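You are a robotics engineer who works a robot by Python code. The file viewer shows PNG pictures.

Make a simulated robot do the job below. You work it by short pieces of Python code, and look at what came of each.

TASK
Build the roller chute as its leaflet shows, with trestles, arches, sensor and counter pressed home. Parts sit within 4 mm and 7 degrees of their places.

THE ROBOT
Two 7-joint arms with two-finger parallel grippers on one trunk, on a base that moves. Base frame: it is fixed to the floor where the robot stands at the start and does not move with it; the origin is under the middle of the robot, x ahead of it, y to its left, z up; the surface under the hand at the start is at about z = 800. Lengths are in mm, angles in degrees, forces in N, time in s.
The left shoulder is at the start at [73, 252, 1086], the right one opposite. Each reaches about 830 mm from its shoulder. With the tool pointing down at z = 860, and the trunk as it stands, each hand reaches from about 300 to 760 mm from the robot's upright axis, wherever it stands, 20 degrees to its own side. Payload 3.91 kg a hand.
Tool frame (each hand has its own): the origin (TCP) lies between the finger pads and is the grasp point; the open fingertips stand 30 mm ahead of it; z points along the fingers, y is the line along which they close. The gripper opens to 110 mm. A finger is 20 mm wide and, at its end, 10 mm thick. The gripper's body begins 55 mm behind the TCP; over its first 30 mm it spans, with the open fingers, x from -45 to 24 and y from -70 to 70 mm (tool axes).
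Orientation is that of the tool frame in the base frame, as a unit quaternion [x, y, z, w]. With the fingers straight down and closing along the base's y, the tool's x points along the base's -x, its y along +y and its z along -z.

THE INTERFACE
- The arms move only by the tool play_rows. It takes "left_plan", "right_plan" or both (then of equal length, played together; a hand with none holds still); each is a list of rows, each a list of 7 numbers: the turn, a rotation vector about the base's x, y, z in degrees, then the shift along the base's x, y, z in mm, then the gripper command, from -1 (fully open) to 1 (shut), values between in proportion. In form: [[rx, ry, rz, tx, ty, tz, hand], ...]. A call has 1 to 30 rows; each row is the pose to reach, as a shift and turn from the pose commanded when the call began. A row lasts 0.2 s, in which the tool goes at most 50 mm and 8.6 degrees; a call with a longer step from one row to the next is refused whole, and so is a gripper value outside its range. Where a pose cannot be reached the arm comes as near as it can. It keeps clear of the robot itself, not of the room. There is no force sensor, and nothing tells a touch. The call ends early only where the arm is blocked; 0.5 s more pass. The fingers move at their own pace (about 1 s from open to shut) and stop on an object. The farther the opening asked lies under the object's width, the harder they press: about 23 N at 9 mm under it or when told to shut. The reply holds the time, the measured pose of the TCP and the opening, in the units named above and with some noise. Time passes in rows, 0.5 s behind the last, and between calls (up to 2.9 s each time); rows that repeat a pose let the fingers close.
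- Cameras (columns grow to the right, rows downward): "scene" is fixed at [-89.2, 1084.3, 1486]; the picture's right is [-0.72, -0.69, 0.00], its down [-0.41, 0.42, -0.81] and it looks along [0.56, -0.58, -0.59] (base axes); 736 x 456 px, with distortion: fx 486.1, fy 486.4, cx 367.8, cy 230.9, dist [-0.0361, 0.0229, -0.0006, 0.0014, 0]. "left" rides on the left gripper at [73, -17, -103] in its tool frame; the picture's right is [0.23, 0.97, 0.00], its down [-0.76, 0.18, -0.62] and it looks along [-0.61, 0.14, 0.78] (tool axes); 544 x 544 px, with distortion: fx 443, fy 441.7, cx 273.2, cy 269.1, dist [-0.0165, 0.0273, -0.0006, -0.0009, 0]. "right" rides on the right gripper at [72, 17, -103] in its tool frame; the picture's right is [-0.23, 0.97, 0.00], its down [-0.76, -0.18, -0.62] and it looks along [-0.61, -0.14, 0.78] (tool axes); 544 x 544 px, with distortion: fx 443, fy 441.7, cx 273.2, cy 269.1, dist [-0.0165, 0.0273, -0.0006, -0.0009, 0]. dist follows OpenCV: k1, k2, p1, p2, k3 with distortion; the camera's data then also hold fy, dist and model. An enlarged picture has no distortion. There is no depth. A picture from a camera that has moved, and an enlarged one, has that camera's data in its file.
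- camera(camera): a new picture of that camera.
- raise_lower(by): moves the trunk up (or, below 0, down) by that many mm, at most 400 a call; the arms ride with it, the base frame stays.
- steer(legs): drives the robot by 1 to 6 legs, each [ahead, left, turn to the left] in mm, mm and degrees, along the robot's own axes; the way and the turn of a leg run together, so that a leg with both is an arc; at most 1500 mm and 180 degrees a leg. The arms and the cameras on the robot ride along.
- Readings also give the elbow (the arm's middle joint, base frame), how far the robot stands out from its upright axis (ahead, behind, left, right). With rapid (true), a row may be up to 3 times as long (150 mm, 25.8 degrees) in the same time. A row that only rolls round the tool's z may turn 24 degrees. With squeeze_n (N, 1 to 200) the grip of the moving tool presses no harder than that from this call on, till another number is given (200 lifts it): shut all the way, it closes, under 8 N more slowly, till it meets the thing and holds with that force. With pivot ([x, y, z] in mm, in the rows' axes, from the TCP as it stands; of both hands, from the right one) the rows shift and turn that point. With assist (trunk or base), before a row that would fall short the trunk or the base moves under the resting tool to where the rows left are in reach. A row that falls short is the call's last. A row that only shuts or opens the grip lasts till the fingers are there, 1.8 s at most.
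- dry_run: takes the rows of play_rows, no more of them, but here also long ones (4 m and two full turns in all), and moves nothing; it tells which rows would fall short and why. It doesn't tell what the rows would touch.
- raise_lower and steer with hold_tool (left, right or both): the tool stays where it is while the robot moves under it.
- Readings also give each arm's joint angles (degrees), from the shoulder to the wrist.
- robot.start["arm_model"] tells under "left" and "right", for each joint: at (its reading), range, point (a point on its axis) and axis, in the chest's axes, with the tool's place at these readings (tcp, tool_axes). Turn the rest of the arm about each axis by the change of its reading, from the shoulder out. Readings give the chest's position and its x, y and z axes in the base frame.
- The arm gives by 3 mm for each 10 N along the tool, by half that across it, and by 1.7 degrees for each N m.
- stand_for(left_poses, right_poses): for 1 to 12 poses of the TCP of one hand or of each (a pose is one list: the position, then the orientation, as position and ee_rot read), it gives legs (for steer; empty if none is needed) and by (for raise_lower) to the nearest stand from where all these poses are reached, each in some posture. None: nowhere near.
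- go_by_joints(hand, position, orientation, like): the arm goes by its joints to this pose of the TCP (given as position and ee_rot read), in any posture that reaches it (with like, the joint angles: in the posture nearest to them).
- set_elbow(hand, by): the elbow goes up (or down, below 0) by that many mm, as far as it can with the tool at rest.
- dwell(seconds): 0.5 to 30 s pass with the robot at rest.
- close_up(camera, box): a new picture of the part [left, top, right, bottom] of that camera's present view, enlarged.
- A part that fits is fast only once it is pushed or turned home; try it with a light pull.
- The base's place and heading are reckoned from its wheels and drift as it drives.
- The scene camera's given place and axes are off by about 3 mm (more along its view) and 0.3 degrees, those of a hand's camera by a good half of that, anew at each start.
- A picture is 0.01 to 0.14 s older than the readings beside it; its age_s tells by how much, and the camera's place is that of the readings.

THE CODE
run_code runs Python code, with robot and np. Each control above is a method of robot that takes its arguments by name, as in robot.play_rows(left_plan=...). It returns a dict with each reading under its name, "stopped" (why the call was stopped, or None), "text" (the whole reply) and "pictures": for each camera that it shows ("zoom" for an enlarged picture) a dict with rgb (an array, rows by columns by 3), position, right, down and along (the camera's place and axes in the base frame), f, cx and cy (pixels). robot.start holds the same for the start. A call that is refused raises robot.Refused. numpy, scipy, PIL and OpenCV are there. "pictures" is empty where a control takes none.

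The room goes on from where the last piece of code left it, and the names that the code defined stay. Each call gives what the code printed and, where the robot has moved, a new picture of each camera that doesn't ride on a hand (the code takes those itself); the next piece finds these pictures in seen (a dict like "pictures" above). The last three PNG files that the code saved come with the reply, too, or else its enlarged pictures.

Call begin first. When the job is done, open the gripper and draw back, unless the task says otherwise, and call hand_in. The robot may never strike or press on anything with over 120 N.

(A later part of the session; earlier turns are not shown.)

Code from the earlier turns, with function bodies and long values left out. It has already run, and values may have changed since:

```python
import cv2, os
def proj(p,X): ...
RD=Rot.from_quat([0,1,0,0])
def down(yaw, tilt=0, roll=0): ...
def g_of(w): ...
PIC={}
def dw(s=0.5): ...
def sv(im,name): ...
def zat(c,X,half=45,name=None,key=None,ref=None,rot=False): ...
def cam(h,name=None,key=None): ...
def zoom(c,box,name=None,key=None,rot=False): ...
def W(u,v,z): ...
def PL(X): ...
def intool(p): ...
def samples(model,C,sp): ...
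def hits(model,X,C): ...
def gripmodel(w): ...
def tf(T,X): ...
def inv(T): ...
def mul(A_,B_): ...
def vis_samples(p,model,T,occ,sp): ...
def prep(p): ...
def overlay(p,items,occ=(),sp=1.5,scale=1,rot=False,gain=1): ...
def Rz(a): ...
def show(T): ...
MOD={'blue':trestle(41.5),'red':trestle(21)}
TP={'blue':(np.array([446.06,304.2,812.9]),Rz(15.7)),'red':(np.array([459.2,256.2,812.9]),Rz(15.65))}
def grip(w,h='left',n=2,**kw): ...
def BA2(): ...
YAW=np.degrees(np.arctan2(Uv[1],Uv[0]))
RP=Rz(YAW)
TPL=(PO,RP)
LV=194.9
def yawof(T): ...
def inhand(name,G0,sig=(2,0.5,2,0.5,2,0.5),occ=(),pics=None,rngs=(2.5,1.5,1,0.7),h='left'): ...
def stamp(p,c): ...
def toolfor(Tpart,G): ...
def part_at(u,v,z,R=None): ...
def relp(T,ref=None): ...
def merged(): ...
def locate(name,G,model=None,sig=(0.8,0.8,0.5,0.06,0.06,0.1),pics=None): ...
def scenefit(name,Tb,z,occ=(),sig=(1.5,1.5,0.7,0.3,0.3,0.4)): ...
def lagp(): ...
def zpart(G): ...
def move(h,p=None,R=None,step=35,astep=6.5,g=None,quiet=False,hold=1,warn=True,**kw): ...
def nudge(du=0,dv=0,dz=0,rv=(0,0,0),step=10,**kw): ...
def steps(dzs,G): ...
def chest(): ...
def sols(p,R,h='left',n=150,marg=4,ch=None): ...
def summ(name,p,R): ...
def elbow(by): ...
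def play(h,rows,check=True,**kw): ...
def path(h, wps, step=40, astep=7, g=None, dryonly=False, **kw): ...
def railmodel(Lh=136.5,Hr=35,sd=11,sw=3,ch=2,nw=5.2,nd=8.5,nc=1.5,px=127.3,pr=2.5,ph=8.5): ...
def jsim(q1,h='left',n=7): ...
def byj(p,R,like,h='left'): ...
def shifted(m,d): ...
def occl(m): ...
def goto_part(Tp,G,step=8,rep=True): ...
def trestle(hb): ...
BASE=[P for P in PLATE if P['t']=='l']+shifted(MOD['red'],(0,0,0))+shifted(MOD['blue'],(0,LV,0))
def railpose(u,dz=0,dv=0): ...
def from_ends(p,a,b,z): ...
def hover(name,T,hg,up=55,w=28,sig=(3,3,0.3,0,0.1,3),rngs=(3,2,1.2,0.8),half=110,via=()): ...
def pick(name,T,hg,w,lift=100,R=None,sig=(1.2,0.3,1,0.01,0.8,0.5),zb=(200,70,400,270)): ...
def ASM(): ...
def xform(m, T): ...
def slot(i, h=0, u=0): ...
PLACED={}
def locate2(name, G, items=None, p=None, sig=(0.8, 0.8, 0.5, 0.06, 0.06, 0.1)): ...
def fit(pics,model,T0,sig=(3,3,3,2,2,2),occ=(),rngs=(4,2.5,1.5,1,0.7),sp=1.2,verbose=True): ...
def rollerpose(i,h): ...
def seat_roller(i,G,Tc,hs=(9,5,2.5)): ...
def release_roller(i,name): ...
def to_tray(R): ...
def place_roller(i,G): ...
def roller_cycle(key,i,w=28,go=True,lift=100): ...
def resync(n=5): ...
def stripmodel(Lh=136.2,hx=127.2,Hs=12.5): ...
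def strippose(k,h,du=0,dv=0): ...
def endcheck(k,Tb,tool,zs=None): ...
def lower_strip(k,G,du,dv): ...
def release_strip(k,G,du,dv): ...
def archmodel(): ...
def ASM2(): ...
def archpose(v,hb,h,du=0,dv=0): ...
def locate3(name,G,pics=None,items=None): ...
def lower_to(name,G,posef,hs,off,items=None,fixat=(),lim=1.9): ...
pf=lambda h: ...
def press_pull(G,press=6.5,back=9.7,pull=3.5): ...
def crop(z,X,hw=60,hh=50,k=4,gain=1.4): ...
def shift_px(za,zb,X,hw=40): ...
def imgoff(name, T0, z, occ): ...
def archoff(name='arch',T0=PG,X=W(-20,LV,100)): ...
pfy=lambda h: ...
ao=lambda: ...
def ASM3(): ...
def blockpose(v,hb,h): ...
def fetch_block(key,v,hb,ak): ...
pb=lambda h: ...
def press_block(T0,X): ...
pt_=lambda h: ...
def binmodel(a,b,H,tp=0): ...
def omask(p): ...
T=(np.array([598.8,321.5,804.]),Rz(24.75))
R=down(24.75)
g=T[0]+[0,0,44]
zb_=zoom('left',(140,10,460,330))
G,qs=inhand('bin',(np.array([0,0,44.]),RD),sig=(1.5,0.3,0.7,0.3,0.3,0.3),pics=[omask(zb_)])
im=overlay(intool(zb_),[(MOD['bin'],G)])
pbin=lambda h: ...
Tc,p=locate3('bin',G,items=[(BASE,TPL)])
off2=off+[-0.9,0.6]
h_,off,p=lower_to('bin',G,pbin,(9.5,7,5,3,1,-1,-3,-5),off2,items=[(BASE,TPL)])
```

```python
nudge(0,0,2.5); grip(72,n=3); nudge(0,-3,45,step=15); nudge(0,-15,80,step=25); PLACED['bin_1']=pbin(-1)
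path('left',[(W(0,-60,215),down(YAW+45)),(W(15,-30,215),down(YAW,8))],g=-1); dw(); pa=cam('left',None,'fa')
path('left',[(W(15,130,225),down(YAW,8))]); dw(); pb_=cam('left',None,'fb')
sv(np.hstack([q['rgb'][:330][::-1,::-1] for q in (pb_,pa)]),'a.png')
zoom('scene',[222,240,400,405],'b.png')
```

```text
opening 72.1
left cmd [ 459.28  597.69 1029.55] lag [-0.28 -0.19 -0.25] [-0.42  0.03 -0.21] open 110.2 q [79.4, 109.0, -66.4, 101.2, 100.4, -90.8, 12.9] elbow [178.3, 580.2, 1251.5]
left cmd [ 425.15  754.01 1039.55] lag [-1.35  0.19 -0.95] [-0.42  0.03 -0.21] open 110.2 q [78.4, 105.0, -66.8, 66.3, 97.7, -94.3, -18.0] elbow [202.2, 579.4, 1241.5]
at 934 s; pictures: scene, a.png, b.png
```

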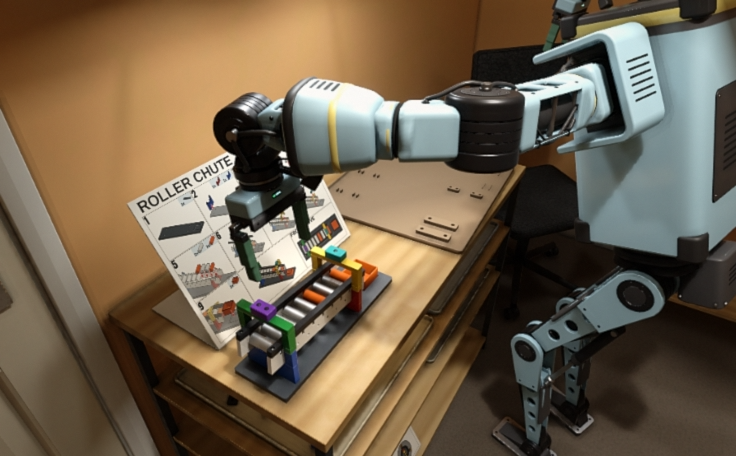

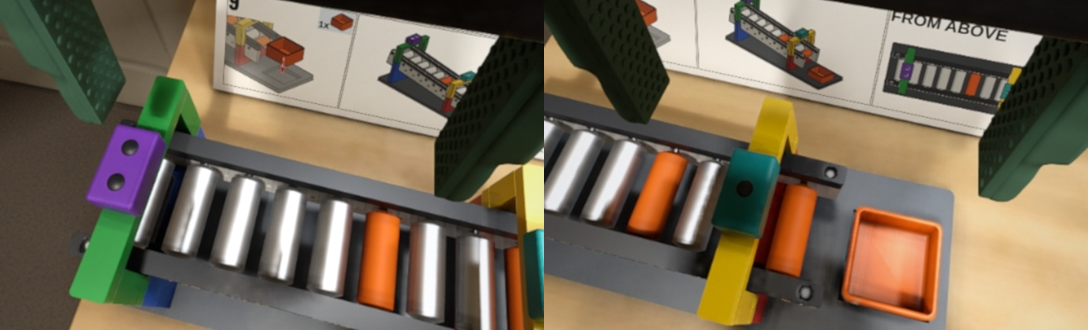

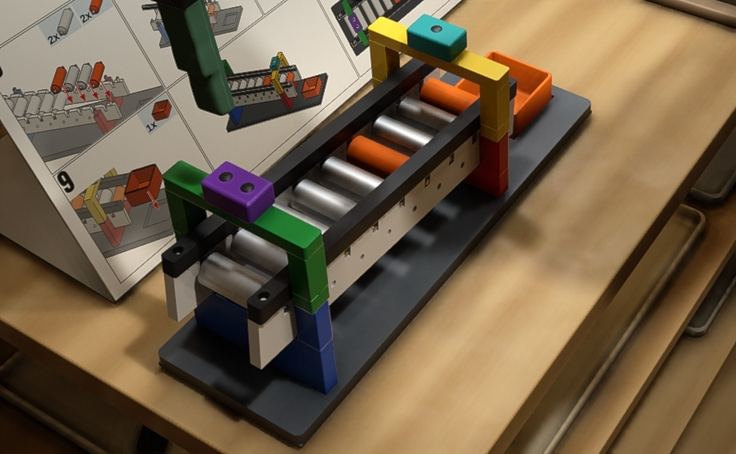

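```python
path('left',[([470,500,1040],down(YAW)),([520,330,1030],down(0))]); dw()
zo=PIC['h1s']; zn=zoom('scene',[215,255,385,385])
occ=ASM2()[1:]+[(MOD['arch'],PLACED['arch_g']),(MOD['arch'],PLACED['arch_y'])]+[(MOD['roller'],T) for n,T in PLACED.items() if n.startswith('roller')]
toolold=toolfor(railpose(-32.8,-1),(np.array([0.79,0,41.5]),RD))
for n in ('blue','red'):
    print(n,[imgoff(n,TP[n],q,occ+[(gripmodel(12),toolold)]).round(2) for q in (zo,zn)])
z1=zat('scene',W(-30,LV,65),46); z2=zat('scene',W(-20,0,55),44)
sv(np.hstack([(255*(q['rgb'][:,100:640]/255.)**0.75).astype(np.uint8) for q in (z1,z2)]),'a.png')
# measured places from the two top views
for nm,T0,pics in [('arch',PLACED['arch_g'],[pb_]),('block',PLACED['block_p'],[pb_]),('arch',PLACED['arch_y'],[pa]),('block',PLACED['block_t'],[pa]),('strip',PLACED['strip_f'],[pa,pb_]),('strip',PLACED['strip_n'],[pa,pb_]),('bin',PLACED['bin_1'],[omask(pa)])]+[('roller',PLACED['roller_%d'%i],[pa,pb_]) for i in range(2,10)]:
    oc=[(MOD[n.split('_')[0]],T) for n,T in PLACED.items() if T is not T0]
    T=fit(pics,MOD[nm],T0,(2,2,1,0.5,0.5,2),oc,rngs=(2.5,1.5,1),verbose=False); print(nm,relp(T0)[0].round(),'off',RP.inv().apply(T[0]-T0[0]).round(1),fit.x[3:].round(1),round(fit.frac,2))
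```

```text
left cmd [ 520.  330. 1030.] lag [-1.8  0.7 -1.9] [ 0.11 -0.    0.34] open 110.2 q [80.7, 80.6, -55.1, 129.7, 90.6, -97.9, 55.2] elbow [318.6, 559.8, 1178.2]
blue [array([-0.36, -2.46]), array([0.14, 1.06])]
red [array([-0.21,  1.4 ]), array([0.  , 1.39])]
arch [  0. 195.  76.] off [ 0.4 -0.2  0.2] [ 0.1 -0.  -0.1] 0.8
block [  0. 195. 130.] off [0.5 0.  0.3] [-0.  0. -0.] 0.76
arch [ 0.  0. 56.] off [ 0.3 -0.3  0.1] [-0.1  0.1  0.3] 0.77
block [  0.   0. 110.] off [ 0.9 -0.4  0.1] [-0.   0.   0.1] 0.81
strip [32. 94. 70.] off [ 0.8 -0.1 -0. ] [0.5 0.  0.1] 0.94
strip [-32.  94.  70.] off [-0.1 -0.   0.1] [-0.   0.   0.1] 0.57
bin [  0. -81.  -9.] off [-0.9  0.2 -0.1] [-0.1  0.1 -1.3] 0.41
roller [  0. 178.  70.] off [ 0.2 -0.7 -0. ] [-0.   0.   0.3] 0.58
roller [  0. 150.  67.] off [ 0.2 -0.7  0.2] [ 0.  -0.   0.2] 0.51
roller [  0. 123.  64.] off [-0.3 -0.7  0.4] [ 0.  -0.   0.2] 0.54
roller [ 0. 95. 61.] off [ 0.1 -1.1  0.7] [-0.   0.  -0.2] 0.49
roller [ 0. 67. 58.] off [-1.2 -1.3  1.4] [ 0.  -0.  -0.1] 0.65
roller [ 0. 39. 55.] off [ 0.3 -1.2  0.5] [-0.   0.   0.2] 0.54
roller [ 0. 11. 52.] off [-0.6 -0.9 -0.1] [-0.  -0.   0.5] 0.7
roller [  0. -17.  49.] off [-0.6 -0.6 -0. ] [-0.  0. -0.] 0.63
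at 937 s; pictures: scene, a.png
```

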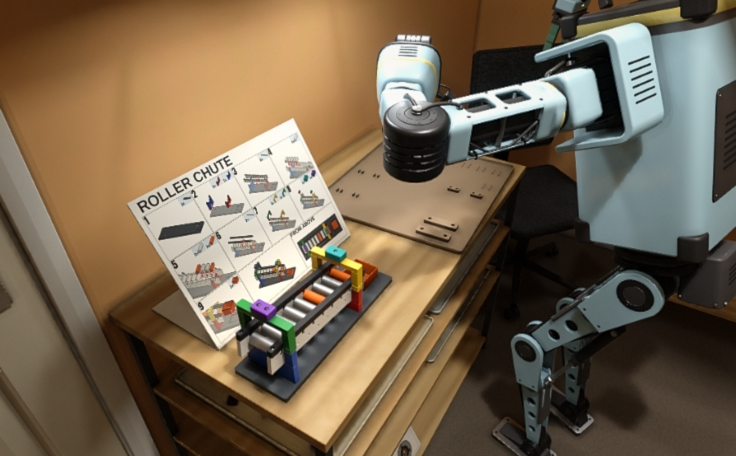

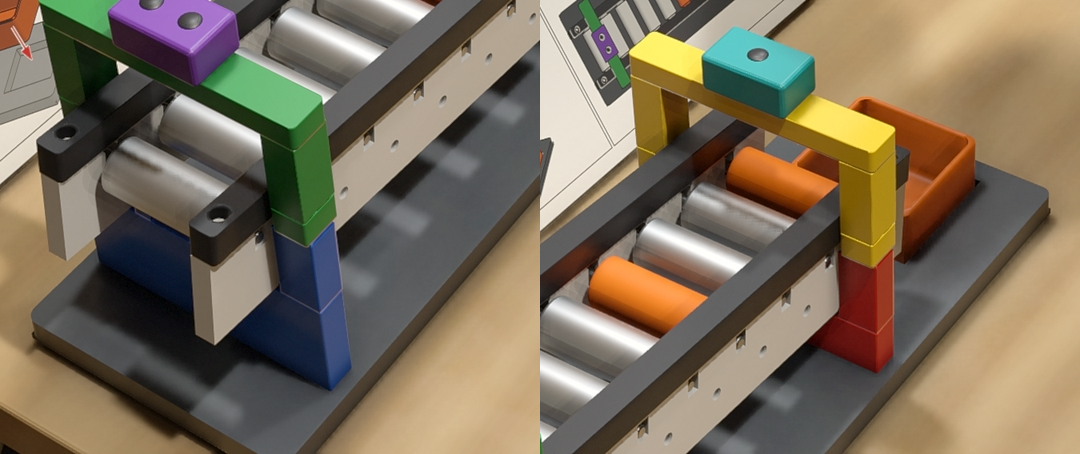

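```python
def sh(za,zb,X,hw=22):
    u,v=proj(za,X)[0].astype(int)
    def f(z):
        im=cv2.GaussianBlur(z['rgb'].astype(np.float32),(0,0),0.7); c=(im.max(2)-im.min(2))/(im.sum(2)/3+15); return c[v-hw-4:v+hw+4,u-hw-4:u+hw+4]
    a=cv2.resize(f(za),None,fx=10,fy=10,interpolation=cv2.INTER_CUBIC)[40:-40,40:-40]; b=cv2.resize(f(zb),None,fx=10,fy=10,interpolation=cv2.INTER_CUBIC)
    r=cv2.matchTemplate(b,a,cv2.TM_CCOEFF_NORMED); _,m,_,l=cv2.minMaxLoc(r)
    return (np.array(l)-40)/10*np.linalg.norm(X-za['position'])/za['f'],round(m,2)
print('blue foot',sh(zo,zn,W(-50,LV,12)),'blue post',sh(zo,zn,W(-50,LV,45),18),'red',sh(zo,zn,W(-50,0,18),18))
sv(np.hstack([crop(q,X,35,50,4,1.6) for X in (W(-50,LV,30),W(-50,0,22)) for q in (zo,zn)]),'a.png')
```

```text
blue foot (array([0.05, 0.  ]), 1.0) blue post (array([0.1 , 0.05]), 0.99) red (array([ 0.39, -0.06]), 0.99)
at 937 s; pictures: a.png
```

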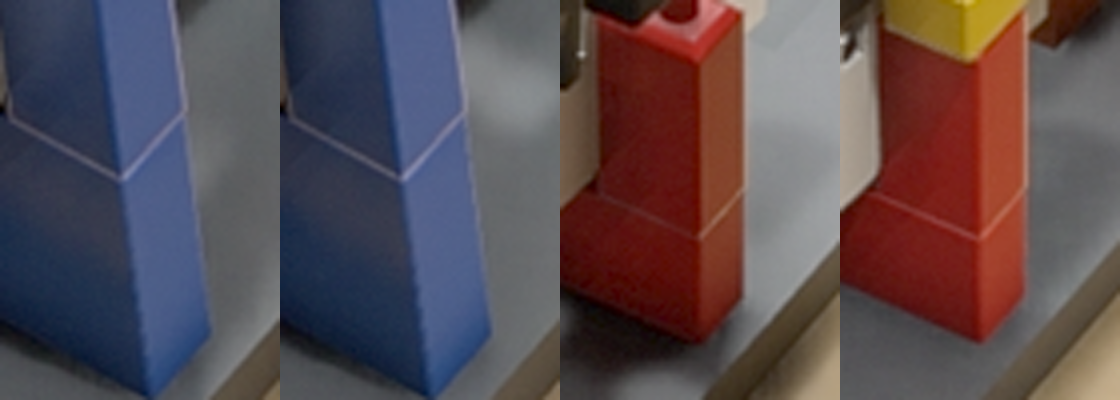

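Request:
hand_in()

```text
Handed in.
```

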